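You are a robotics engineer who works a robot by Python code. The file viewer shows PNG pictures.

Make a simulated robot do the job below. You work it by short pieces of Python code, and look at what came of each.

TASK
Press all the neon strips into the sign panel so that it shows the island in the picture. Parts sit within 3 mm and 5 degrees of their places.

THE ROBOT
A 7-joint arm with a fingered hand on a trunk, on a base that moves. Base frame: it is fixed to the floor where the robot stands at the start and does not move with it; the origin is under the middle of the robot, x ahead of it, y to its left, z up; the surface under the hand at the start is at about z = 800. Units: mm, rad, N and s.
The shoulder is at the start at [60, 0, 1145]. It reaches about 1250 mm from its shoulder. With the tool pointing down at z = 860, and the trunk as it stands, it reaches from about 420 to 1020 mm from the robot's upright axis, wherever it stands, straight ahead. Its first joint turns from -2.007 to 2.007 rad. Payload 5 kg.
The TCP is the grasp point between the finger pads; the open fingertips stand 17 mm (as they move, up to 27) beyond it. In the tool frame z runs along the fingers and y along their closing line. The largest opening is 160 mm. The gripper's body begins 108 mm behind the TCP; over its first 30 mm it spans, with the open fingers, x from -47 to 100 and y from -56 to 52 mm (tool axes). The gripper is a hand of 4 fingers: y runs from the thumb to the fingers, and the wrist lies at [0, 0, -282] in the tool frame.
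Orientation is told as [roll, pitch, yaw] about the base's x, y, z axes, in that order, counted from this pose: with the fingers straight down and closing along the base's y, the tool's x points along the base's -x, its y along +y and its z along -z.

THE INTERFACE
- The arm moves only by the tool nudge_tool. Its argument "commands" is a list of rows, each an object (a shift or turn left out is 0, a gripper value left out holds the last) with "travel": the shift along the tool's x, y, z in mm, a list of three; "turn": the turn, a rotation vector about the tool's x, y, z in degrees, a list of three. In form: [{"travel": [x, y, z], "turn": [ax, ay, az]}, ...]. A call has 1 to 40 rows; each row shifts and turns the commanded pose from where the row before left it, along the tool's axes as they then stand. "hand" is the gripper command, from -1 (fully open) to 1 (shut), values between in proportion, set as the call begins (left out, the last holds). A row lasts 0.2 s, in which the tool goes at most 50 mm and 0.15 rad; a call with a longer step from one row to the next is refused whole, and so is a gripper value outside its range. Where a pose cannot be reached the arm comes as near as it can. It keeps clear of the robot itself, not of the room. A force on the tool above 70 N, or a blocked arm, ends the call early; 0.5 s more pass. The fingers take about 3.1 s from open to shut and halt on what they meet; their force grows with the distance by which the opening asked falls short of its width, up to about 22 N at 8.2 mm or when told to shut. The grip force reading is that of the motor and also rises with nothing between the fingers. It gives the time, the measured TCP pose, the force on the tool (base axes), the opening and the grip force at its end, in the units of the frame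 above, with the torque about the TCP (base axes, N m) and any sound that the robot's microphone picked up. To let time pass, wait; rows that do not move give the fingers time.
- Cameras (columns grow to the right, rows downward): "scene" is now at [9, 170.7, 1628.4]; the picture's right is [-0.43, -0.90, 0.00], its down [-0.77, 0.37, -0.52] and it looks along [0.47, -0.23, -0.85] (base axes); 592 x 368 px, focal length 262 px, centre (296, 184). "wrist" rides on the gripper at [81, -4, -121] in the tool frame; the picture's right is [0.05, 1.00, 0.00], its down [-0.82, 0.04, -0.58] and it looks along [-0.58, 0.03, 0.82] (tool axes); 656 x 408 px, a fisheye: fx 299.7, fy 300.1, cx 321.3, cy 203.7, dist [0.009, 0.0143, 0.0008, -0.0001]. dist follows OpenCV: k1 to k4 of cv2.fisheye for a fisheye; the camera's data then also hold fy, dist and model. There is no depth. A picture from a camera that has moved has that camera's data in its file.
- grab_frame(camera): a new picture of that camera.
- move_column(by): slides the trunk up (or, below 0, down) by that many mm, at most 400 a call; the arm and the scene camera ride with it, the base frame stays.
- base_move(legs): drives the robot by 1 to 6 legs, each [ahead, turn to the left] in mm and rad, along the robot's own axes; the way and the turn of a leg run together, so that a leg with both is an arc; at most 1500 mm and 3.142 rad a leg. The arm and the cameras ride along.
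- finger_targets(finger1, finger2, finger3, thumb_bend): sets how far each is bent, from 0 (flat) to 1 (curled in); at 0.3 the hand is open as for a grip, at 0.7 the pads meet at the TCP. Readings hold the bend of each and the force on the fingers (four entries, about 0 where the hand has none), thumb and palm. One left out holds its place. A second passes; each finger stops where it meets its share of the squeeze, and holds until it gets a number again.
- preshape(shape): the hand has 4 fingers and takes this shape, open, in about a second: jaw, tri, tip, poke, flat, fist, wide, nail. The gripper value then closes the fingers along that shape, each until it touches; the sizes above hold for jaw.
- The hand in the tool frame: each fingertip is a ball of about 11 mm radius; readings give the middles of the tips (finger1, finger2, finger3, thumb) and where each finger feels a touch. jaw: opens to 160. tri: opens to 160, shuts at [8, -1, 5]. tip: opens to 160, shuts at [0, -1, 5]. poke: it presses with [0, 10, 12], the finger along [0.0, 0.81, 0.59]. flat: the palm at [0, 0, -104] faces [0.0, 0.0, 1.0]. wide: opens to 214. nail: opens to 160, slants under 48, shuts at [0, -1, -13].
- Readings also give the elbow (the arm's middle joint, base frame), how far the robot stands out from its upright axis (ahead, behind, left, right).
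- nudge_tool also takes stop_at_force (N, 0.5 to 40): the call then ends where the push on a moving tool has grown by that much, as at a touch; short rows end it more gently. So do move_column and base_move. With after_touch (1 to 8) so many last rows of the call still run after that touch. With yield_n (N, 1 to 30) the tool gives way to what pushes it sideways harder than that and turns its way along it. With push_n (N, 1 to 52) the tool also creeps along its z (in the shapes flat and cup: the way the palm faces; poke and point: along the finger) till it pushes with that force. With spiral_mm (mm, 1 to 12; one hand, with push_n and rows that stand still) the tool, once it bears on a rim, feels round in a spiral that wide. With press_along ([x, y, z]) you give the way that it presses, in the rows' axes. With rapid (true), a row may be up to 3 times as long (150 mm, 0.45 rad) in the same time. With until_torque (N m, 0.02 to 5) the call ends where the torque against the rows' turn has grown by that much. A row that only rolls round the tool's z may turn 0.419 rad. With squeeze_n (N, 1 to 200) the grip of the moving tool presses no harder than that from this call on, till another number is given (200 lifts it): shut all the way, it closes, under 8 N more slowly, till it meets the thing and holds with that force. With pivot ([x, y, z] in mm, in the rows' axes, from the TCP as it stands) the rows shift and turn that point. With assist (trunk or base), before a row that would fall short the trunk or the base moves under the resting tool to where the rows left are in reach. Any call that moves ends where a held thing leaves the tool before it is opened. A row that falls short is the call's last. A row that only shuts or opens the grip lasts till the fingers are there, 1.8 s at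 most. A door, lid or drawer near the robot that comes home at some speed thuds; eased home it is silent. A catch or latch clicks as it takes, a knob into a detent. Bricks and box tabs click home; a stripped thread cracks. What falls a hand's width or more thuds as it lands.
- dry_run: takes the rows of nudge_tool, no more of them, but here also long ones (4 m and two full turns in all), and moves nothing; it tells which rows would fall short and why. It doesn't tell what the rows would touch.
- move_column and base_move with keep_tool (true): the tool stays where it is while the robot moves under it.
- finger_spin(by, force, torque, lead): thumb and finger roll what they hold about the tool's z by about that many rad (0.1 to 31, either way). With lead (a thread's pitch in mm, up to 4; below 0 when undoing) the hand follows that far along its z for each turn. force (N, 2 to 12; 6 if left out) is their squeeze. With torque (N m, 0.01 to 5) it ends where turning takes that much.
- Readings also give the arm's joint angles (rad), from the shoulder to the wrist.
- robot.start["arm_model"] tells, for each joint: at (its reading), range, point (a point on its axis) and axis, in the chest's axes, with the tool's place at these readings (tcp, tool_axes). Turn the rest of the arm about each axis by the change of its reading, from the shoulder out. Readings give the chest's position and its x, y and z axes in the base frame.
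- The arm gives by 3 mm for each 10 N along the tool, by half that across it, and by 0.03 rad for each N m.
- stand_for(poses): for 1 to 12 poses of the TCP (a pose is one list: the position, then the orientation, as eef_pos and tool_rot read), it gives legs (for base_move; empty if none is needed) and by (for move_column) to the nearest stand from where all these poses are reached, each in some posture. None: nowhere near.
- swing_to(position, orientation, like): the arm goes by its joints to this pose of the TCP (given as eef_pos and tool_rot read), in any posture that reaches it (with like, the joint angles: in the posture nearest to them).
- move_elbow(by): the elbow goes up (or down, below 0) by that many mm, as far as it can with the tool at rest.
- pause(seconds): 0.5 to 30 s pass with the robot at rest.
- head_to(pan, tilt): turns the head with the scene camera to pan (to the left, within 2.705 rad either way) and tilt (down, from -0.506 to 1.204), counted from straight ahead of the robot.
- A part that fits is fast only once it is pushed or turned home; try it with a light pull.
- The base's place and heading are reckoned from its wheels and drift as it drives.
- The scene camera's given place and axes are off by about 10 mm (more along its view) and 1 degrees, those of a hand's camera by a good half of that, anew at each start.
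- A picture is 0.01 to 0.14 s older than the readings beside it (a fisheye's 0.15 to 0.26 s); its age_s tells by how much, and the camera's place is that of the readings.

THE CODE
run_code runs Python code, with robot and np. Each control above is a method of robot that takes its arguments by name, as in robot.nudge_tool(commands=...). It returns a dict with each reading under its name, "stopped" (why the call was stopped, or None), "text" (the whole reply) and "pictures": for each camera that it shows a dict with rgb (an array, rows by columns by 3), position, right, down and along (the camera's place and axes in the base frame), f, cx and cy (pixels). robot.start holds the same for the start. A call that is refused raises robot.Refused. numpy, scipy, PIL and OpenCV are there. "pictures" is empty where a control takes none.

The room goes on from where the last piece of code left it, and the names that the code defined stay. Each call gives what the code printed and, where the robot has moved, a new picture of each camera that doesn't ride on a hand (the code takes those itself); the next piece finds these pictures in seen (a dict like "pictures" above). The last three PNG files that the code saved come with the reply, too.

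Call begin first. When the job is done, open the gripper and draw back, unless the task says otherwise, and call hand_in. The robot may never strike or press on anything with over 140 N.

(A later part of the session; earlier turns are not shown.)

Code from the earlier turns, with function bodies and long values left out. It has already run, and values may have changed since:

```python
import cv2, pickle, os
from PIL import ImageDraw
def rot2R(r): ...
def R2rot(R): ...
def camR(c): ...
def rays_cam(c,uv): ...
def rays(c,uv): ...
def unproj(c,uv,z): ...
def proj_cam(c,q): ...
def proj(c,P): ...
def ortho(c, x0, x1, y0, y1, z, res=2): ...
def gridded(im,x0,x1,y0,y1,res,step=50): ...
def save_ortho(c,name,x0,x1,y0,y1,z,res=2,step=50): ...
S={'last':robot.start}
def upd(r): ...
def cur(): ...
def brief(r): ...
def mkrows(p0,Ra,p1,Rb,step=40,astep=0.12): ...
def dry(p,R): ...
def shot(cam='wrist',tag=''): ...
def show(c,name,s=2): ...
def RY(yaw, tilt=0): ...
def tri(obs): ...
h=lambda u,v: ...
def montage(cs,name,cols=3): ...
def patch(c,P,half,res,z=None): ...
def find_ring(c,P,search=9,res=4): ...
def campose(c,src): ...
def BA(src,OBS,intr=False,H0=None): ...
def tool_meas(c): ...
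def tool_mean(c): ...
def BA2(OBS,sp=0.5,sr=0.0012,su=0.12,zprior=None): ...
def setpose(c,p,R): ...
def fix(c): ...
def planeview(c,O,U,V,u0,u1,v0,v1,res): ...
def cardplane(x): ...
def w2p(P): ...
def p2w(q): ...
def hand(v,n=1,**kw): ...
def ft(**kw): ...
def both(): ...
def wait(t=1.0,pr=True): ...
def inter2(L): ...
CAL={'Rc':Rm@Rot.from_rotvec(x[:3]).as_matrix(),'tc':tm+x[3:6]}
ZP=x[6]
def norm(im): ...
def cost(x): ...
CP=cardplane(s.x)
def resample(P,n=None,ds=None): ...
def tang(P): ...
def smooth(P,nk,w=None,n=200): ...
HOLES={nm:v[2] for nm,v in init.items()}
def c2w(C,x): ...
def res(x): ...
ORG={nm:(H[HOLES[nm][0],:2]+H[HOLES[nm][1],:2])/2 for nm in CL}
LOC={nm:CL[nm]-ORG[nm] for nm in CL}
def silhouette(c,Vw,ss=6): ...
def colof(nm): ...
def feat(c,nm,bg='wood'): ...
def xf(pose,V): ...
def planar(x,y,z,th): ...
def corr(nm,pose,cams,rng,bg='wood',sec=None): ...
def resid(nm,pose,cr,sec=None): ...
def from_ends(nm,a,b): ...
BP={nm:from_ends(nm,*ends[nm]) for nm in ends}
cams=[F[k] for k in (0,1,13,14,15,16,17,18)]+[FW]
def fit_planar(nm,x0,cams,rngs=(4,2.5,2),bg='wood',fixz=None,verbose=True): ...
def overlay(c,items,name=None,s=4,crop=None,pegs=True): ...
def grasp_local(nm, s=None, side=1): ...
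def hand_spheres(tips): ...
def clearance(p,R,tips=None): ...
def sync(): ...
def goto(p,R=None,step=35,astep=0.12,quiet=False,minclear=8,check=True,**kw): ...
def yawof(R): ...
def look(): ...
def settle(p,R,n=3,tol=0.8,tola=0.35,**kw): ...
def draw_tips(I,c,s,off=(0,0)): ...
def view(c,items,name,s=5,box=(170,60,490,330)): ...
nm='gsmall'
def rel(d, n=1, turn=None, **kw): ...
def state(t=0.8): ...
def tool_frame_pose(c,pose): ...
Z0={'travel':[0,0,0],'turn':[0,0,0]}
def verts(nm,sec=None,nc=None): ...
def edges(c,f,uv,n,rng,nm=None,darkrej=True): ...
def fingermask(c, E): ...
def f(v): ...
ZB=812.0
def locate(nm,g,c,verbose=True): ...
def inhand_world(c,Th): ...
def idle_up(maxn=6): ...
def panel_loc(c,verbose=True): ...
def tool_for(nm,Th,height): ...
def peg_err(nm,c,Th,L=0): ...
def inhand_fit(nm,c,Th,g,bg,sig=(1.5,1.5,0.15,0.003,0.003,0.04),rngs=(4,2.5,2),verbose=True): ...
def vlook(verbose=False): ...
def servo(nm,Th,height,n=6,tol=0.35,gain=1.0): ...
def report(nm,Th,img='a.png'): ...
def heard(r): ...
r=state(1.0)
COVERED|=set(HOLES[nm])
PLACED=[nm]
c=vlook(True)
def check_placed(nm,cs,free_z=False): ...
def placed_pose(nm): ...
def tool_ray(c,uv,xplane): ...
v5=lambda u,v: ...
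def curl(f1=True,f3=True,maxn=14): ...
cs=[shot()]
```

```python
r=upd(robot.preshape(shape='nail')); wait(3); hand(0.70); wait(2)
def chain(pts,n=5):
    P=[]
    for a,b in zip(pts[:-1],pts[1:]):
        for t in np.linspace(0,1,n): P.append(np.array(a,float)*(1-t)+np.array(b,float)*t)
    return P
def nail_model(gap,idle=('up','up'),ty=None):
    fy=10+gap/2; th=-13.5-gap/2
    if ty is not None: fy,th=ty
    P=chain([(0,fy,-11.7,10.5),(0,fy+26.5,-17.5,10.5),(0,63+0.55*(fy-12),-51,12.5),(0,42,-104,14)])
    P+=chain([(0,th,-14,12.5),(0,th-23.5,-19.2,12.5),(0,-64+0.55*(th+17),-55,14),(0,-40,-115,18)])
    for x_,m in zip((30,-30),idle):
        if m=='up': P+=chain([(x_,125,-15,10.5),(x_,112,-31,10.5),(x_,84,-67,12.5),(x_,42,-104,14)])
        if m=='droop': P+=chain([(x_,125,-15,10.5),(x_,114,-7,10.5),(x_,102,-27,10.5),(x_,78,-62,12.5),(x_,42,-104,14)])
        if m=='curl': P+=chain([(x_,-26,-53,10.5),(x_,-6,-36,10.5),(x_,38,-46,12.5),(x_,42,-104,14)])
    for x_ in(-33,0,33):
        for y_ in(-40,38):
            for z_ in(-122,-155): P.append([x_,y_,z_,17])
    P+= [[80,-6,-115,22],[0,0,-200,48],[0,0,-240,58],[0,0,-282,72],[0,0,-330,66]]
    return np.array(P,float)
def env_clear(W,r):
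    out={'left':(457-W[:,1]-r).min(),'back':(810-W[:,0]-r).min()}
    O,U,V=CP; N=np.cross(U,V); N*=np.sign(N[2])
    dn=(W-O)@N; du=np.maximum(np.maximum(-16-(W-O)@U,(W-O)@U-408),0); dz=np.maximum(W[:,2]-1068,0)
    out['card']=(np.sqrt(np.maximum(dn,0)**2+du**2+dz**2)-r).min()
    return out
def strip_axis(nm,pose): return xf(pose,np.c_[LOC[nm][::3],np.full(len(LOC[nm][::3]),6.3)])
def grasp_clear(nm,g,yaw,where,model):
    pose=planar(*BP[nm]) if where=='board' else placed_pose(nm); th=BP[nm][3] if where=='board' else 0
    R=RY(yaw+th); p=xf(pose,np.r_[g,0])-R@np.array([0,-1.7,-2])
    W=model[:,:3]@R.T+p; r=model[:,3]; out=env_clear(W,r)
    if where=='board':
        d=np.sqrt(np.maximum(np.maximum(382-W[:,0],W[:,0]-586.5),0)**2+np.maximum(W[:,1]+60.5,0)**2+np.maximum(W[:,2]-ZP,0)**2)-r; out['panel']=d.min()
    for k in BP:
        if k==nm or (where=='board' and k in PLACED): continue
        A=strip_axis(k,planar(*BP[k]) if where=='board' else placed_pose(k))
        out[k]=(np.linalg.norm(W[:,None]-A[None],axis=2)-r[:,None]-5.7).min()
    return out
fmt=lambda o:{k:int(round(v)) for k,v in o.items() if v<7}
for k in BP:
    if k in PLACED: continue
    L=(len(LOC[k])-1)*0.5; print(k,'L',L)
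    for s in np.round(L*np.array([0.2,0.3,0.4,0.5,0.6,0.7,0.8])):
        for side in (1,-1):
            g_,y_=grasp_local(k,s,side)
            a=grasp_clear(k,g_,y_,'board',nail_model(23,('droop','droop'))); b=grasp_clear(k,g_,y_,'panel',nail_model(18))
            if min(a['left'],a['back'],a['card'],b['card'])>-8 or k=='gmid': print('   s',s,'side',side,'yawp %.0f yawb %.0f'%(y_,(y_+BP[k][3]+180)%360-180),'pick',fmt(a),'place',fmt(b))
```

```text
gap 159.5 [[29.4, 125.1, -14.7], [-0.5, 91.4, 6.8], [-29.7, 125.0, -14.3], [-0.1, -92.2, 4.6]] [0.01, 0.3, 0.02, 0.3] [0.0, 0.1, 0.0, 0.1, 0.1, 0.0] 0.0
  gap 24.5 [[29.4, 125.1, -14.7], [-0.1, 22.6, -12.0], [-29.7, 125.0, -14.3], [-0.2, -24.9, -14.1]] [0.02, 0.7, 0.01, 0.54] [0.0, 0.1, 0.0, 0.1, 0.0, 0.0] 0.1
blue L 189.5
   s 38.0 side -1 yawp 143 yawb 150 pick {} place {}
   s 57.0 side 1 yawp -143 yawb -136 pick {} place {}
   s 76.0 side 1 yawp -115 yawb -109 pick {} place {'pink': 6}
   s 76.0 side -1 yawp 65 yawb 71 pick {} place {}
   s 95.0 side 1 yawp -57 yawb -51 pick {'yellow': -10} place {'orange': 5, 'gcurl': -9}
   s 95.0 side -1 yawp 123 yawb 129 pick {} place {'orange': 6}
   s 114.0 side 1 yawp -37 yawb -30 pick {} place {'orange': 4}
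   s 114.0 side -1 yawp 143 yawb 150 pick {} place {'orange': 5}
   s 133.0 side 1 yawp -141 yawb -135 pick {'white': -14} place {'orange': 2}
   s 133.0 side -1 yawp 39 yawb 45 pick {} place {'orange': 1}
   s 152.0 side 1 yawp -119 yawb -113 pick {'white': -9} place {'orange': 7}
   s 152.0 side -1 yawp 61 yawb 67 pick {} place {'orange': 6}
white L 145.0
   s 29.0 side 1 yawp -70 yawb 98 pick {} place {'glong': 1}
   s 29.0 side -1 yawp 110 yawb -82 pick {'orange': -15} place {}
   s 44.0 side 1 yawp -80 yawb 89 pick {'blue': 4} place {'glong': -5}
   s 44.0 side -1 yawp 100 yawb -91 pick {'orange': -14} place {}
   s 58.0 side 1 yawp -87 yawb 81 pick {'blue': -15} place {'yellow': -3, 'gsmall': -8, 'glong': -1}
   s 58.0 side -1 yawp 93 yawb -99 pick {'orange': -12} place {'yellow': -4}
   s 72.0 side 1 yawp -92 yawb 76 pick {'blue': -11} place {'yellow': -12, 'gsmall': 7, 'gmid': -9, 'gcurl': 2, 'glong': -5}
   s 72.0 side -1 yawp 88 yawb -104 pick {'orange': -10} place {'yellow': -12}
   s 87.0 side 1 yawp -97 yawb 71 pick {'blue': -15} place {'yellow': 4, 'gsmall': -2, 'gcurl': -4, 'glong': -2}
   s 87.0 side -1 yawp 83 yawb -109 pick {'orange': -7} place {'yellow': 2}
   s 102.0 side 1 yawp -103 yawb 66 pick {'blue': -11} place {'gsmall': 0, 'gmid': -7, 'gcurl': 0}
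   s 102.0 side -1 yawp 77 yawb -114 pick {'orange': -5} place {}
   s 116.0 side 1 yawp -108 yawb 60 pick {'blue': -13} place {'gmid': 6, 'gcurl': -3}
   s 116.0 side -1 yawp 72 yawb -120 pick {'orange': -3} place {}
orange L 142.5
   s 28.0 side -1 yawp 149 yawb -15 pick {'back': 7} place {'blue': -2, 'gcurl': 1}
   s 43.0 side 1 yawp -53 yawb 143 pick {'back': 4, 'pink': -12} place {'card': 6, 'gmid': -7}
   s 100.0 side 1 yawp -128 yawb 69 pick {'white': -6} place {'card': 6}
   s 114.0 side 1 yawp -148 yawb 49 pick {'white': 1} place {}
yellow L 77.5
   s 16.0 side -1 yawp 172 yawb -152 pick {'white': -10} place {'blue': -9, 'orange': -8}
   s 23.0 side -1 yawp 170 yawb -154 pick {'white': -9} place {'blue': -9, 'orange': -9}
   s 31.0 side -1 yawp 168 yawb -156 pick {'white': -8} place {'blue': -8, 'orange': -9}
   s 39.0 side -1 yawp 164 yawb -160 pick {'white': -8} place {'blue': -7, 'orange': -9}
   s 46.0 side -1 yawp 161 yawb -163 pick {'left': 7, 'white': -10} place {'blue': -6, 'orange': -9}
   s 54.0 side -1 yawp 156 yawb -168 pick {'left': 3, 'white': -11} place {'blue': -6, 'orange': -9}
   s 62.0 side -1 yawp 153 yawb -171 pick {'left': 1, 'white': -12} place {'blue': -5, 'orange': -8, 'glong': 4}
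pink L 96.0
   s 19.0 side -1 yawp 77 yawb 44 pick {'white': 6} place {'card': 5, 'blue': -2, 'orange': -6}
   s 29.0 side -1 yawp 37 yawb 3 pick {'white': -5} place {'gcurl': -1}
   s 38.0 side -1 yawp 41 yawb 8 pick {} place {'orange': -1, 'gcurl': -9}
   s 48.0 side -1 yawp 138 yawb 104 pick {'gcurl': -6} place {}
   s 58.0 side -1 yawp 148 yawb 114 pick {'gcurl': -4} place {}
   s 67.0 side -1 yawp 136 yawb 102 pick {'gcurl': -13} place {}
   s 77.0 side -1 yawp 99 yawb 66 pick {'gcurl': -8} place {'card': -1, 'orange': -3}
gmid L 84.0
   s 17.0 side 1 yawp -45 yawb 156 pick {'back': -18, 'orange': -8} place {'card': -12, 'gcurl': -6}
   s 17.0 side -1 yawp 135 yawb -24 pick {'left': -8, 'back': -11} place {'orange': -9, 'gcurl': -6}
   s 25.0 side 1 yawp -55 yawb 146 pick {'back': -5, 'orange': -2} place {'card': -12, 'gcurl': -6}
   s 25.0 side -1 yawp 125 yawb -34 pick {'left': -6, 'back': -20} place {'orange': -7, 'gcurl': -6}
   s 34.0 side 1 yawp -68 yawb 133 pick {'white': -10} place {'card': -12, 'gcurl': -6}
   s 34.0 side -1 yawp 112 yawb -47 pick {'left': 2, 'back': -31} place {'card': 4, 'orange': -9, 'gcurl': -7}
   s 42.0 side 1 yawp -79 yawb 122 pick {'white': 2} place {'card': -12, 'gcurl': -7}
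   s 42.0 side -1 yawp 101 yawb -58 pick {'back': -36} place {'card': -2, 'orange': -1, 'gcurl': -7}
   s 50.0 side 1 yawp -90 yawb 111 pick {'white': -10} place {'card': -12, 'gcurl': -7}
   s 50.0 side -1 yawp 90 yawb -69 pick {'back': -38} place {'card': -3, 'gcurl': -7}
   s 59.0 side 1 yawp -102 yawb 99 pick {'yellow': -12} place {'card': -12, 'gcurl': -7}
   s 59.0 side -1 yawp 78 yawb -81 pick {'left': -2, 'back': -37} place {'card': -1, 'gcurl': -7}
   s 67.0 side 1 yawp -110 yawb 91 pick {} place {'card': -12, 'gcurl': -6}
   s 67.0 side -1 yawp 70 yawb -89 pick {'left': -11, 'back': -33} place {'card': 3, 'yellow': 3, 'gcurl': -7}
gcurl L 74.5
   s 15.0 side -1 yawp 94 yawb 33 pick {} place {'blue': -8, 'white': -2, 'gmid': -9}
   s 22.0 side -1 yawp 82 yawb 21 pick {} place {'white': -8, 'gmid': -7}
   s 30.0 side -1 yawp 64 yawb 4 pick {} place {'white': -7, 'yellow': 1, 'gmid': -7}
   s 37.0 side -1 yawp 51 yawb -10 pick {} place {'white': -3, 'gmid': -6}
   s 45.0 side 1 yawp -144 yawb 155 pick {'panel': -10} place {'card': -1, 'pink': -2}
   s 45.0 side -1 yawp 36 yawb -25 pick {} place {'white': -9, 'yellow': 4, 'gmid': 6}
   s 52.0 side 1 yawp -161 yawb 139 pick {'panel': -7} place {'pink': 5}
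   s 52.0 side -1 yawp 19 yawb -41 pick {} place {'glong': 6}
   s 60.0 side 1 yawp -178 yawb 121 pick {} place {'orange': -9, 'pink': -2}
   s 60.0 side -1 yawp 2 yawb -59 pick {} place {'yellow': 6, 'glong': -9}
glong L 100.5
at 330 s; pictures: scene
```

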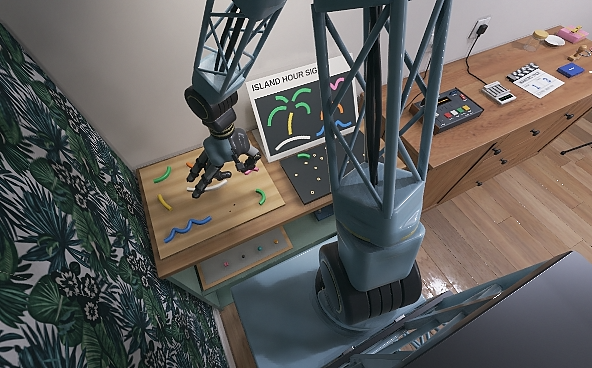

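```python
for k in ('glong','gmid','orange','yellow'):
    L=(len(LOC[k])-1)*0.5; print(k,'L',L)
    for idle in (('up','up'),('up','curl'),('curl','curl')):
        print(' ',idle)
        for s in np.round(L*np.array([0.2,0.3,0.35,0.4,0.5,0.6,0.7,0.8])):
            for side in (1,-1):
                g_,y_=grasp_local(k,s,side)
                a=grasp_clear(k,g_,y_,'board',nail_model(20,idle)); b=grasp_clear(k,g_,y_,'panel',nail_model(16,idle))
                if min(a['left'],a['back'],a['card'],b['card'],b.get('gsmall',9))>-3 or (k=='glong' and idle==('up','up')): print('     s',s,'side',side,'yawp %.0f yawb %.0f'%(y_,(y_+BP[k][3]+180)%360-180),'pick',fmt(a),'place',fmt(b))
```

```text
glong L 100.5
  ('up', 'up')
     s 20.0 side 1 yawp 80 yawb -129 pick {'back': -45} place {'white': -3, 'gsmall': -10}
     s 20.0 side -1 yawp -100 yawb 51 pick {'white': 4} place {'card': -11, 'gsmall': -10}
     s 30.0 side 1 yawp 94 yawb -115 pick {'back': -50} place {'white': -9, 'gsmall': -9}
     s 30.0 side -1 yawp -86 yawb 65 pick {} place {'card': -11, 'gsmall': -9}
     s 35.0 side 1 yawp 102 yawb -107 pick {'back': -51} place {'white': -9, 'gsmall': -3}
     s 35.0 side -1 yawp -78 yawb 73 pick {'white': 2} place {'card': -11, 'gsmall': -2}
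     s 40.0 side 1 yawp 109 yawb -100 pick {'back': -50} place {'white': -3, 'gsmall': 5}
     s 40.0 side -1 yawp -71 yawb 80 pick {'white': -1, 'pink': -5} place {'card': -11, 'gsmall': 7}
     s 50.0 side 1 yawp 121 yawb -88 pick {'back': -46} place {'white': -3}
     s 50.0 side -1 yawp -59 yawb 92 pick {'card': -3, 'pink': -6} place {'card': -10}
     s 60.0 side 1 yawp 132 yawb -77 pick {'back': -50} place {'white': -7}
     s 60.0 side -1 yawp -48 yawb 103 pick {'card': -10, 'pink': -7} place {'card': -10}
     s 70.0 side 1 yawp 143 yawb -66 pick {'back': -51} place {'white': -9}
     s 70.0 side -1 yawp -37 yawb 114 pick {'card': -13, 'pink': -9} place {'card': 4}
     s 80.0 side 1 yawp 153 yawb -57 pick {'back': -51, 'card': 5} place {'white': -4}
     s 80.0 side -1 yawp -27 yawb 123 pick {'card': -15} place {}
  ('up', 'curl')
  ('curl', 'curl')
     s 35.0 side 1 yawp 102 yawb -107 pick {} place {'gsmall': -3}
     s 35.0 side -1 yawp -78 yawb 73 pick {} place {'gsmall': -2}
     s 40.0 side 1 yawp 109 yawb -100 pick {} place {'gsmall': 5}
     s 40.0 side -1 yawp -71 yawb 80 pick {} place {'gsmall': 7}
     s 50.0 side 1 yawp 121 yawb -88 pick {} place {}
     s 50.0 side -1 yawp -59 yawb 92 pick {'card': -3} place {}
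     s 60.0 side 1 yawp 132 yawb -77 pick {} place {}
     s 70.0 side 1 yawp 143 yawb -66 pick {} place {}
     s 80.0 side 1 yawp 153 yawb -57 pick {'card': 5} place {}
gmid L 84.0
  ('up', 'up')
  ('up', 'curl')
     s 29.0 side -1 yawp 119 yawb -40 pick {'left': -3} place {'orange': -7, 'gcurl': -6}
     s 34.0 side -1 yawp 112 yawb -47 pick {'left': 2} place {'card': 4, 'orange': -9, 'gcurl': -6}
  ('curl', 'curl')
     s 17.0 side -1 yawp 135 yawb -24 pick {'back': 6} place {'gcurl': -6}
     s 25.0 side -1 yawp 125 yawb -34 pick {} place {'gcurl': -6}
     s 29.0 side 1 yawp -61 yawb 140 pick {'back': 3} place {'card': 6, 'gcurl': -6}
     s 29.0 side -1 yawp 119 yawb -40 pick {} place {'gcurl': -6}
     s 34.0 side 1 yawp -68 yawb 133 pick {} place {'card': 1, 'gcurl': -6}
     s 34.0 side -1 yawp 112 yawb -47 pick {} place {'card': 4, 'gcurl': -6}
     s 42.0 side -1 yawp 101 yawb -58 pick {} place {'card': -1, 'gcurl': -7}
     s 50.0 side -1 yawp 90 yawb -69 pick {} place {'card': -3, 'gcurl': -7}
     s 59.0 side -1 yawp 78 yawb -81 pick {'left': -2} place {'card': -1, 'gcurl': -7}
     s 67.0 side 1 yawp -110 yawb 91 pick {} place {'card': 0, 'gcurl': -6}
orange L 142.5
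  ('up', 'up')
     s 28.0 side -1 yawp 149 yawb -15 pick {'back': 7} place {'blue': -2, 'gcurl': 1}
     s 43.0 side 1 yawp -53 yawb 143 pick {'back': 4, 'pink': -9} place {'card': 6, 'gmid': -7}
     s 100.0 side 1 yawp -128 yawb 69 pick {'white': 6} place {'card': 6}
     s 114.0 side 1 yawp -148 yawb 49 pick {} place {}
  ('up', 'curl')
     s 28.0 side -1 yawp 149 yawb -15 pick {'back': 7} place {'gcurl': 1}
     s 43.0 side 1 yawp -53 yawb 143 pick {'back': 4} place {'gmid': -7}
     s 43.0 side -1 yawp 127 yawb -37 pick {} place {'blue': -8}
     s 50.0 side 1 yawp -62 yawb 135 pick {} place {'gmid': 2}
     s 50.0 side -1 yawp 118 yawb -45 pick {} place {'blue': -8}
     s 57.0 side 1 yawp -71 yawb 126 pick {'pink': -9} place {}
     s 57.0 side -1 yawp 109 yawb -54 pick {'back': 7} place {'blue': -1}
     s 100.0 side 1 yawp -128 yawb 69 pick {'white': 6} place {'card': 6}
     s 114.0 side 1 yawp -148 yawb 49 pick {} place {}
  ('curl', 'curl')
     s 28.0 side -1 yawp 149 yawb -15 pick {'back': 7} place {'gcurl': 1}
     s 43.0 side 1 yawp -53 yawb 143 pick {'back': 4} place {}
     s 43.0 side -1 yawp 127 yawb -37 pick {} place {}
     s 50.0 side 1 yawp -62 yawb 135 pick {} place {}
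     s 50.0 side -1 yawp 118 yawb -45 pick {} place {}
     s 57.0 side 1 yawp -71 yawb 126 pick {} place {}
     s 57.0 side -1 yawp 109 yawb -54 pick {} place {}
     s 71.0 side 1 yawp -89 yawb 107 pick {} place {'pink': -1}
     s 71.0 side -1 yawp 91 yawb -73 pick {} place {'pink': 0}
     s 86.0 side 1 yawp -110 yawb 86 pick {} place {'pink': -3}
     s 86.0 side -1 yawp 70 yawb -94 pick {} place {'pink': -2}
     s 100.0 side 1 yawp -128 yawb 69 pick {} place {}
     s 100.0 side -1 yawp 52 yawb -111 pick {} place {}
     s 114.0 side 1 yawp -148 yawb 49 pick {} place {}
     s 114.0 side -1 yawp 32 yawb -131 pick {} place {}
yellow L 77.5
  ('up', 'up')
     s 16.0 side -1 yawp 172 yawb -152 pick {'white': 1} place {'blue': -9, 'orange': -8}
     s 23.0 side -1 yawp 170 yawb -154 pick {'white': 2} place {'blue': -9, 'orange': -9}
     s 27.0 side -1 yawp 169 yawb -155 pick {'white': 2} place {'blue': -9, 'orange': -9}
     s 31.0 side -1 yawp 168 yawb -156 pick {'white': 3} place {'blue': -8, 'orange': -9}
     s 39.0 side -1 yawp 164 yawb -160 pick {'white': 2} place {'blue': -7, 'orange': -9}
     s 46.0 side -1 yawp 161 yawb -163 pick {'white': 0} place {'blue': -6, 'orange': -9}
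     s 54.0 side -1 yawp 156 yawb -168 pick {'left': 4, 'white': -3} place {'blue': -6, 'orange': -9}
     s 62.0 side -1 yawp 153 yawb -171 pick {'left': 2, 'white': -3} place {'blue': -5, 'orange': -8, 'glong': 5}
  ('up', 'curl')
     s 16.0 side -1 yawp 172 yawb -152 pick {} place {'orange': -8}
     s 23.0 side -1 yawp 170 yawb -154 pick {} place {'orange': -9}
     s 27.0 side -1 yawp 169 yawb -155 pick {} place {'orange': -9}
     s 31.0 side -1 yawp 168 yawb -156 pick {} place {'orange': -9}
     s 39.0 side -1 yawp 164 yawb -160 pick {} place {'orange': -9}
     s 46.0 side -1 yawp 161 yawb -163 pick {} place {'orange': -9}
     s 54.0 side -1 yawp 156 yawb -168 pick {'left': 4} place {'orange': -9}
     s 62.0 side -1 yawp 153 yawb -171 pick {'left': 2} place {'orange': -8, 'glong': 5}
  ('curl', 'curl')
     s 16.0 side 1 yawp -8 yawb 28 pick {} place {}
     s 16.0 side -1 yawp 172 yawb -152 pick {} place {}
     s 23.0 side 1 yawp -10 yawb 26 pick {} place {}
     s 23.0 side -1 yawp 170 yawb -154 pick {} place {}
     s 27.0 side 1 yawp -11 yawb 25 pick {} place {}
     s 27.0 side -1 yawp 169 yawb -155 pick {} place {}
     s 31.0 side 1 yawp -12 yawb 24 pick {} place {}
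     s 31.0 side -1 yawp 168 yawb -156 pick {} place {}
     s 39.0 side 1 yawp -16 yawb 20 pick {} place {}
     s 39.0 side -1 yawp 164 yawb -160 pick {} place {}
     s 46.0 side 1 yawp -19 yawb 17 pick {'left': 6} place {}
     s 46.0 side -1 yawp 161 yawb -163 pick {} place {}
     s 54.0 side 1 yawp -24 yawb 12 pick {'left': 2} place {}
     s 54.0 side -1 yawp 156 yawb -168 pick {'left': 4} place {}
     s 62.0 side 1 yawp -27 yawb 9 pick {'left': 0} place {'glong': 4}
     s 62.0 side -1 yawp 153 yawb -171 pick {'left': 2} place {'glong': 5}
at 330 s; pictures: none, as the robot has not moved
```

```python
def idle_state(tips):
    return tuple('curl' if tips[i][2]<-40 else ('up' if tips[i][2]<-10 else 'droop') for i in (0,2))
def clearance(p,R,tips=None):
    T=np.array(S['last']['fingertips'] if tips is None else tips)
    if T[1][2]<-5 and T[1][1]<40: M=nail_model(0,idle_state(T),ty=(T[1][1],T[3][1]))
    else: M=hand_spheres(T)
    return env_clear(M[:,:3]@R.T+p,M[:,3])
def fingermask(c,E):
    d=rays(c,E)@c['R']; o=CAL['tc']; T=c['tips']
    if T[1][2]<-5 and T[1][1]<40:
        M=nail_model(0,idle_state(T),ty=(T[1][1],T[3][1]))[:-17]; M=M+[0,0,0,1.5]
        M=np.vstack([M,(M[1:]+M[:-1])[np.linalg.norm(np.diff(M[:,:3],axis=0),axis=1)<16]/2])
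    else: return fingermask0(c,E)
    v=M[:,:3]-o; dd=(v**2).sum(1)[None]-(d@v.T)**2
    return ((dd<M[:,3]**2)&(d@v.T>0)).any(1)
def fingermask0(c,E):
    d=rays(c,E)@c['R']; o=CAL['tc']; m=np.zeros(len(E),bool); T=c['tips']
    for j,t in enumerate(T):
        sg=-1 if j==3 else 1; r0=14.5 if j==3 else 12.5
        k=t+(np.array([0,sg*20,-22]) if abs(t[1])<60 else np.array([0,-sg*8,-28]))
        k2=np.array([t[0],sg*max(60,abs(t[1])*0.7),-55.])
        for a in np.linspace(0,1,5):
            for P,r in((t+(k-t)*a,r0+2*a),(k+(k2-k)*a,r0+3)):
                v=P-o; m|=np.linalg.norm(v-(d@v)[:,None]*d,axis=1)<r
    return m
hand(0.77); wait(1); curl()
nm='glong'; g,yp=grasp_local(nm,50,1); gb=xf(planar(*BP[nm]),np.r_[g,0]); yb=(yp+BP[nm][3]+180)%360-180; print(gb,yp,yb)
look(); goto([640,110,930],RY(-45)); r=goto([gb[0],gb[1]+15,900],RY(yb)); print(r['joint angles'],r['elbow'])
c=look(); x_,gt=locate(nm,g,c)
I=overlay(c,[(nm,planar(*x_))],None,2); d=ImageDraw.Draw(I)
G=np.array([(u,v) for u in range(0,656,6) for v in range(0,408,6)],float)
for p_ in G[fingermask(c,G)]: d.point(tuple((p_+.5)*2),fill=(255,255,0))
I.save('a.png')
```

```text
gap 17.9 [[29.8, 123.0, -14.6], [-0.3, 20.0, -12.6], [-29.9, 124.8, -14.9], [-0.2, -21.5, -13.7]] [0.02, 0.71, 0.01, 0.56] [0.0, 0.0, 0.0, 0.0, 0.1, 0.0] 0.0
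curl 11 [1.0, 0.71, 1.0, 0.57] [[29.7, -24.9, -51.9], [-0.3, 20.0, -12.6], [-30.3, -25.4, -52.9], [-0.1, -21.9, -13.6]]
[718.32  73.23 812.  ] 121.13350096208546 -88.0306752291583
t 348.0 pos [640.6, 110.5, 929.3] rot [-0.004, 0.002, -0.782] F [0.2, -0.2, 0.8] T [-0.03, -0.01, 0.01] gap 34.5 gf 0.0 stop None {}
t 349.8 pos [719.8, 90.6, 899.7] rot [0.003, -0.001, -1.54] F [0.0, 0.0, 1.2] T [0.02, -0.02, -0.02] gap 34.5 gf 0.0 stop None {}
[-0.117, 0.663, 0.024, 1.794, -0.023, 0.682, 0.124] [395.9, 39.7, 1507.9]
  pose [731.12  71.68 812.   152.13] grasp point in tool [-17.69  -2.44  87.73]
at 350 s; pictures: scene, a.png
```

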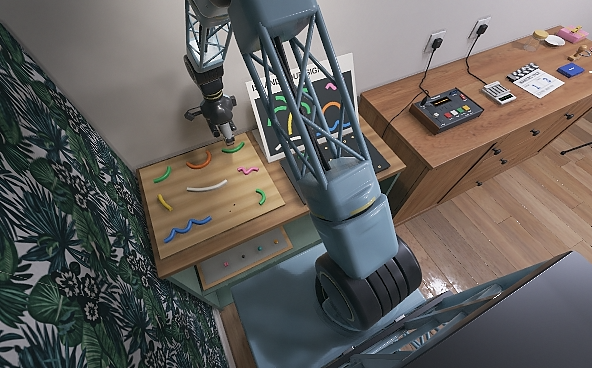

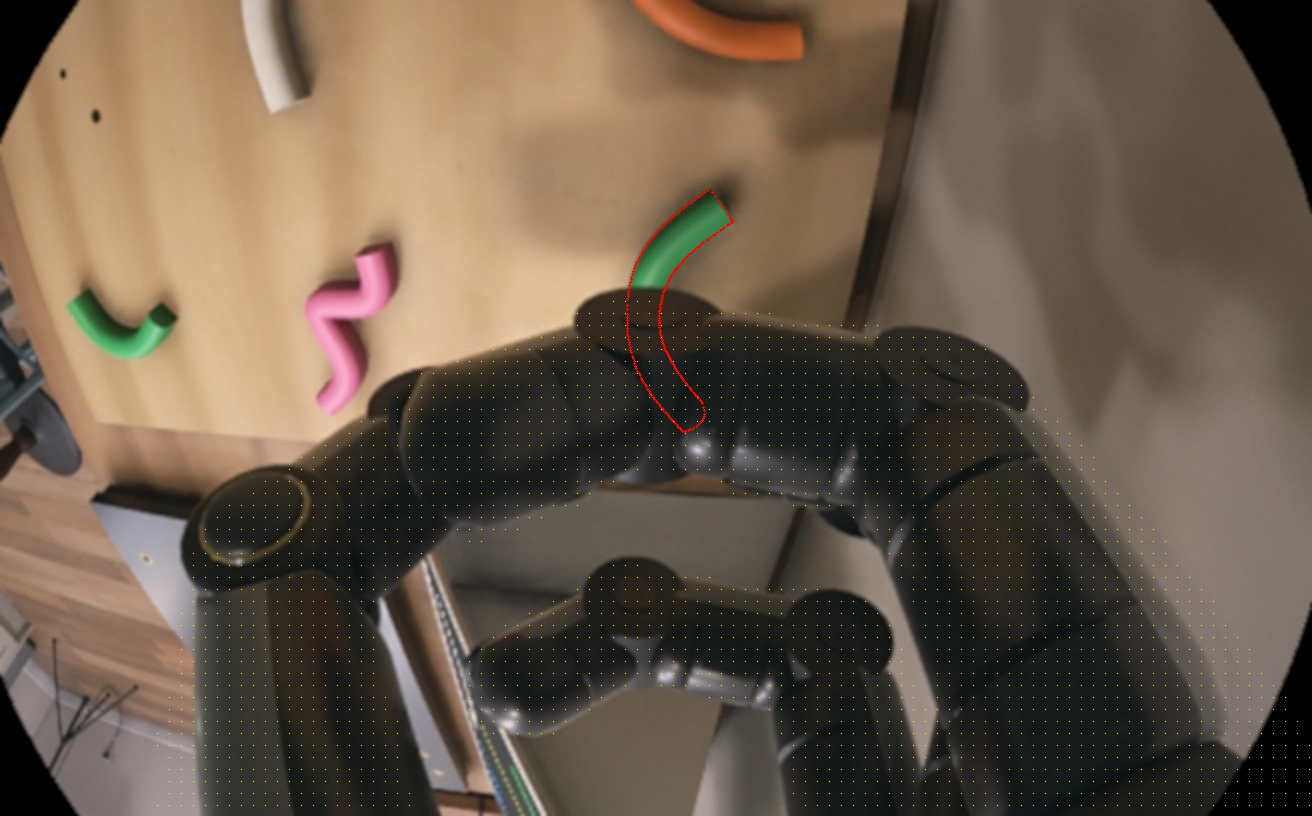

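```python
poly=np.array([(180,540),(200,490),(250,462),(305,462),(365,415),(375,380),(410,365),(450,358),(572,325),(580,300),(610,286),(680,286),(720,308),(875,326),(900,324),(960,330),(1010,360),(1032,395),(1030,412),(1145,595),(1215,740),(930,740),(935,690),(888,560),(855,540),(820,510),(750,495),(680,485),(600,487),(585,500),(490,525),(450,522),(380,600)])/2
M1=np.zeros((408,656),np.uint8); cv2.fillPoly(M1,[poly.astype(np.int32)],1); M1=cv2.dilate(M1,np.ones((5,5),np.uint8))
poly3=np.array([(465,690),(472,655),(582,603),(590,575),(635,555),(680,578),(790,600),(830,588),(875,605),(895,640),(885,680),(910,816),(775,816),(775,710),(660,685),(600,708),(530,738),(485,725)])/2
M3=np.zeros((408,656),np.uint8); cv2.fillPoly(M3,[poly3.astype(np.int32)],1); M3=cv2.dilate(M3,np.ones((5,5),np.uint8))
def fingermask(c,E):
    d=rays(c,E)@c['R']; o=CAL['tc']; T=c['tips']
    if not(T[1][2]<-3 and T[1][1]<40): return fingermask0(c,E)
    st=idle_state(T)
    M=nail_model(0,tuple('no' if s_=='curl' else s_ for s_ in st),ty=(T[1][1],T[3][1]))[:-17]+[0,0,0,1.5]
    v=M[:,:3]-o; dd=(v**2).sum(1)[None]-(d@v.T)**2; m=((dd<M[:,3]**2)&(d@v.T>0)).any(1)
    iu=np.clip(np.round(E[:,0]).astype(int),0,655); iv=np.clip(np.round(E[:,1]).astype(int),0,407)
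    if st[0]=='curl': m|=M1[iv,iu]>0
    if st[1]=='curl': m|=M3[iv,iu]>0
    return m
def descend_on(nm,g,yb,yoff=-1.5):
    for zt in (845,826,814):
        c=look(); x_,gt=locate(nm,g,c)
        goto(c['p']+c['R']@np.array([gt[0],gt[1]-yoff,0])+[0,0,zt-c['p'][2]],RY(yb),quiet=True,step=12,minclear=4)
        if zt==826:
            for i in range(3):
                c=look(); x_,gt=locate(nm,g,c)
                if abs(gt[1]-yoff)<1.5: break
                goto(c['p']+c['R']@np.array([gt[0],gt[1]-yoff,0]),RY(yb),quiet=True,minclear=4)
    r=state(0.5)
    for i in range(4):
        c=look(); x_,gt=locate(nm,g,c)
        if abs(gt[1]-yoff)<0.8 and abs(gt[0])<1.5: break
        goto(c['p']+c['R']@np.array([gt[0],gt[1]-yoff,0])+[0,0,813-c['p'][2]],RY(yb),quiet=True,minclear=4)
    r=upd(robot.nudge_tool(commands=[Z0]*8,push_n=3)); r=state(0.5); print(r.get('touch'))
    c=look(); x_,gt=locate(nm,g,c)
    return c,x_
hand_gap=0
c,x_=descend_on(nm,g,yb)
view(c,[(nm,planar(*x_))],'a.png',4,(130,40,530,340))
```

```text
pose [732.02  71.73 812.   153.55] grasp point in tool [-18.01  -1.48  87.83]
  pose [731.48  72.35 812.   151.14] grasp point in tool [ 1.   -1.11 31.75]
  pose [730.67  72.45 812.   150.47] grasp point in tool [-0.78 -2.69 13.8 ]
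  pose [730.71  72.62 812.   150.47] grasp point in tool [-0.61 -2.65 13.9 ]
  pos [719.4, 73.0, 814.3] F [-1.2, -0.4, 0.2] T [-0.01, -0.04, -0.01] gap 34.3 gf 0.0 ff [0.1, 0.0, 0.0, 0.1, 0.0, 0.0] tips [[29.7, -24.9, -51.9], [-0.3, 20.0, -12.6], [-30.3, -25.4, -52.9], [-0.6, -21.6, -13.4]]
  pose [730.66  72.12 812.   150.21] grasp point in tool [ 1.11 -1.67  2.24]
  pos [718.4, 71.8, 809.7] F [-0.3, 0.0, 2.4] T [-0.01, -0.01, 0.0] gap 34.0 gf 1.1 ff [0.0, 1.6, 0.0, 0.0, 1.4, 0.1] tips [[29.7, -24.9, -51.9], [-0.3, 20.0, -12.6], [-30.3, -25.4, -52.9], [-0.3, -21.5, -14.0]]
[None, [-0.1, 20.5, -2.0], None, [-0.1, -20.7, -1.5]]
  pose [730.54  72.1  812.   150.37] grasp point in tool [ 1.14 -1.65 -2.44]
at 359 s; pictures: scene, a.png
```

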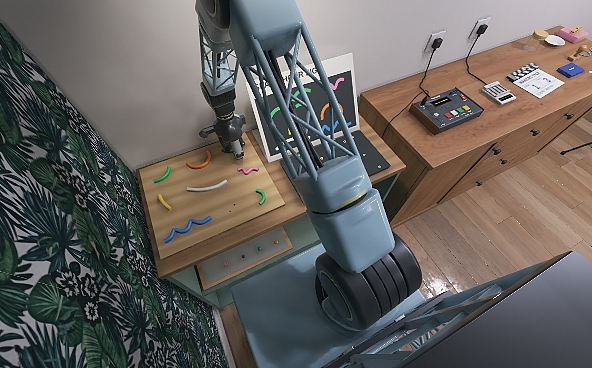

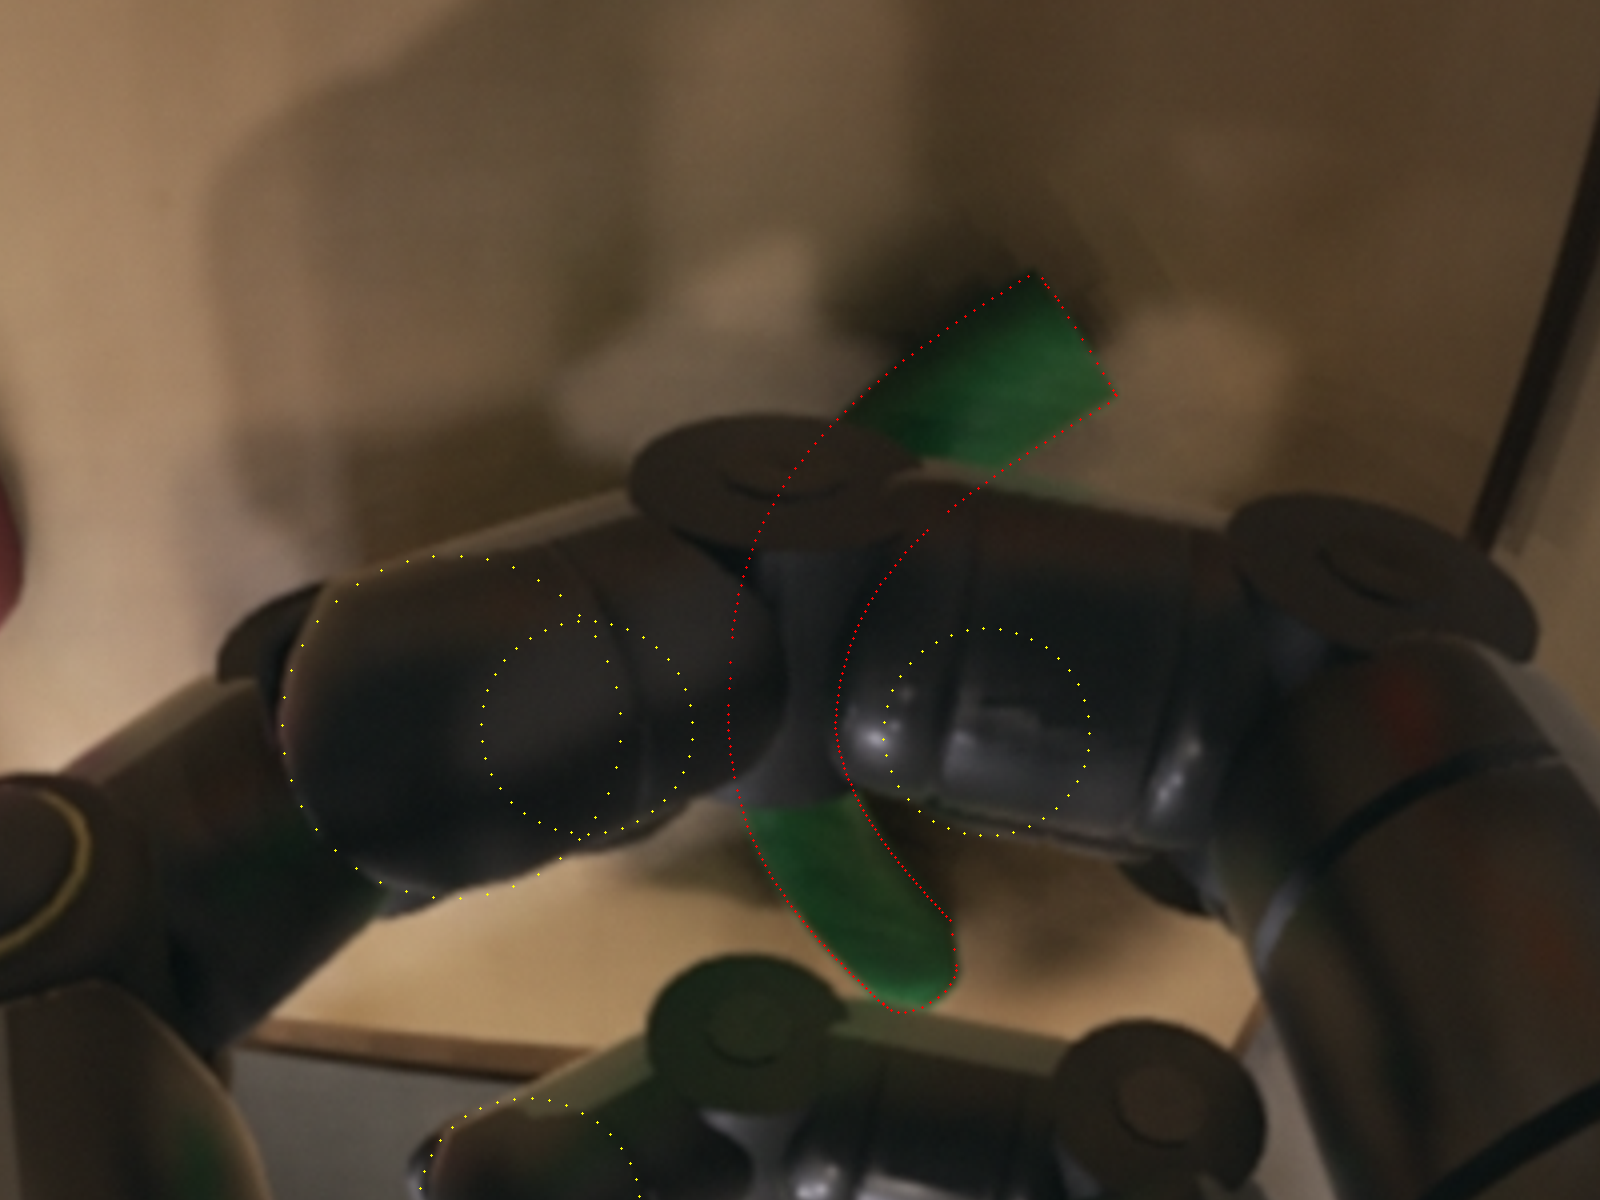

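```python
r=ft(finger2=0.83,thumb_bend=0.85); print(r.get('touch'))
r=state(1.5); print(r.get('touch')); r=state(1.5); print(r.get('touch'),r['bend'])
c=look(); x_,gt=locate(nm,g,c); view(c,[(nm,planar(*x_))],'a.png',4,(130,40,530,340))
```

```text
{'finger2': 0.83, 'thumb_bend': 0.85} gap 36.2 [[29.7, -24.9, -51.9], [-0.2, 15.1, -9.9], [-30.3, -25.4, -52.9], [-0.2, -16.9, -11.7]] [1.0, 0.72, 1.0, 0.62] [0.0, 1.8, 0.0, 0.0, 9.0, 0.0] 5.2
[None, [-0.9, 10.2, -5.1], None, [0.2, -15.9, -1.4]]
  pos [718.2, 72.8, 811.9] F [-1.7, -0.5, 9.1] T [-0.01, 0.1, -0.02] gap 36.2 gf 5.8 ff [0.0, 2.5, 0.0, 0.0, 9.5, 0.1] tips [[29.7, -24.9, -51.9], [-0.2, 15.1, -9.9], [-30.3, -25.4, -52.9], [-0.2, -16.9, -11.7]]
[None, [-0.9, 9.3, -3.4], None, [-0.3, -15.3, -0.8]]
  pos [717.9, 72.1, 813.2] F [-1.6, 0.8, 9.6] T [-0.01, 0.06, 0.06] gap 36.2 gf 6.7 ff [0.1, 3.7, 0.0, 0.1, 8.2, 0.0] tips [[29.7, -24.9, -51.9], [-0.2, 15.1, -9.9], [-30.3, -25.4, -52.9], [-0.2, -16.9, -11.7]]
[None, [-1.1, 9.3, -3.4], None, [-0.2, -15.1, -0.9]] [1.0, 0.72, 1.0, 0.62]
  pose [730.69  71.74 812.   149.71] grasp point in tool [ 0.95 -0.5   1.27]
at 364 s; pictures: scene, a.png
```

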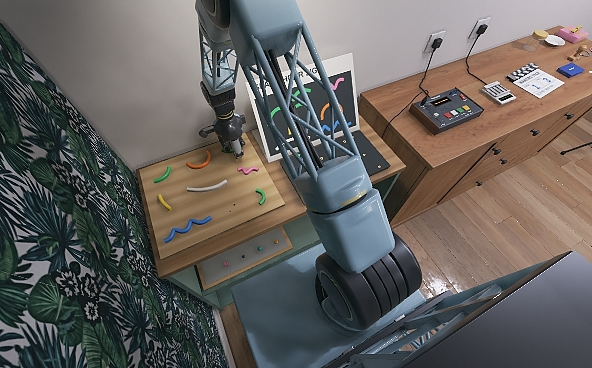

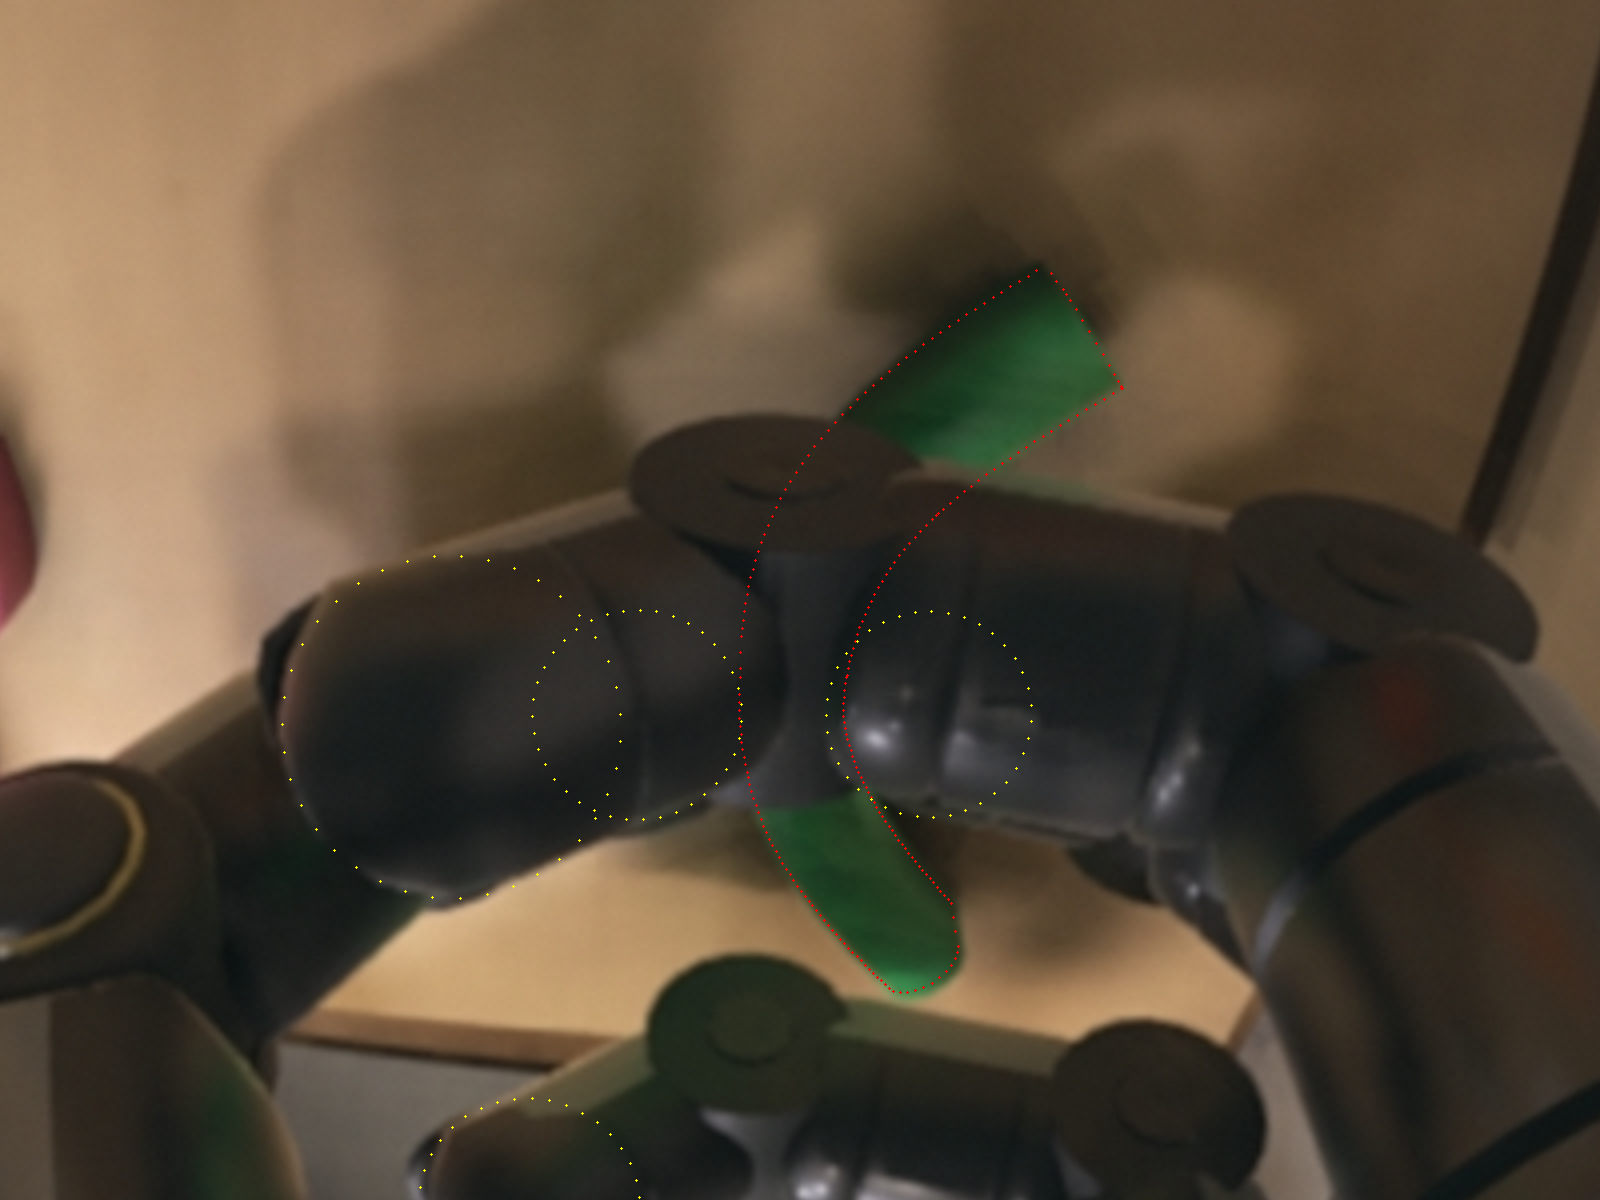

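```python
r=rel([0,0,3.0],2); r=state(0.8); print(r.get('touch'))
r=ft(finger2=0.86,thumb_bend=0.88); print(r.get('touch'))
r=state(1.5); print(r.get('touch'),r['bend'])
```

```text
pos [719.8, 73.4, 812.6] F [-1.2, -1.8, 5.3] T [0.01, 0.07, 0.0] gap 36.7 gf 3.7 ff [0.0, 1.8, 0.0, 0.0, 5.7, 0.1] tips [[29.7, -24.9, -51.9], [0.0, 14.0, -7.9], [-30.3, -25.4, -52.9], [0.0, -17.3, -11.2]]
[None, [-1.1, 8.2, -2.9], None, [-0.3, -16.4, -0.4]]
{'finger2': 0.86, 'thumb_bend': 0.88} gap 38.0 [[29.7, -24.9, -51.9], [-0.4, 14.7, -8.0], [-30.3, -25.4, -52.9], [-0.5, -14.4, -10.4]] [1.0, 0.72, 1.0, 0.63] [0.0, 10.0, 0.0, 0.0, 12.4, 0.0] 10.9
[None, [-0.6, 6.7, -2.6], None, [0.8, -6.0, -5.8]]
  pos [718.1, 72.3, 813.9] F [-5.1, -1.7, 7.9] T [-0.02, -0.06, 0.02] gap 38.2 gf 10.4 ff [0.1, 10.3, 0.0, 0.1, 10.4, 0.0] tips [[29.7, -24.9, -51.9], [0.6, 13.8, -8.0], [-30.3, -25.4, -52.9], [-0.2, -15.2, -9.7]]
[None, [-0.2, 6.8, -1.6], None, [0.7, -5.8, -4.9]] [1.0, 0.72, 1.0, 0.64]
at 368 s; pictures: scene
```

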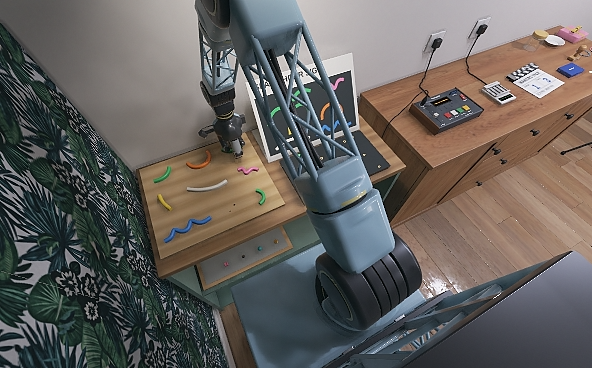

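```python
r=upd(robot.nudge_tool(commands=[Z0]*8,yield_n=1)); r=state(0.8); print(r.get('touch'))
r=ft(finger2=0.86,thumb_bend=0.88); r=state(1.0); print(r.get('touch'))
c=look(); x_,gt=locate(nm,g,c); view(c,[(nm,planar(*x_))],'a.png',4,(130,40,530,340))
```

```text
pos [715.8, 72.1, 817.5] F [-2.1, -0.3, 2.0] T [-0.01, 0.04, 0.01] gap 38.3 gf 5.8 ff [0.1, 5.3, 0.1, 0.1, 7.5, 0.0] tips [[29.7, -24.9, -51.9], [0.0, 15.7, -6.7], [-30.3, -25.4, -52.9], [0.0, -12.9, -10.0]]
[None, [-1.3, 8.6, -3.2], None, [1.2, -4.2, -1.4]]
{'finger2': 0.86, 'thumb_bend': 0.88} gap 40.1 [[29.7, -24.9, -51.9], [0.5, 18.3, -5.1], [-30.3, -25.4, -52.9], [-0.2, -9.9, -9.7]] [1.0, 0.7, 1.0, 0.68] [0.0, 7.8, 0.0, 0.0, 14.1, 0.0] 11.2
  pos [714.3, 71.7, 818.3] F [-6.5, 0.1, 5.0] T [-0.02, -0.01, 0.02] gap 40.0 gf 10.4 ff [0.0, 7.5, 0.0, 0.0, 13.5, 0.0] tips [[29.7, -24.9, -51.9], [0.5, 18.3, -5.1], [-30.3, -25.4, -52.9], [0.2, -7.0, -9.5]]
[None, [-3.5, 13.4, 5.2], None, [0.2, -0.4, 0.7]]
  pose [733.15  72.75 812.   150.61] grasp point in tool [1.09 6.17 6.2 ]
at 373 s; pictures: scene, a.png
```

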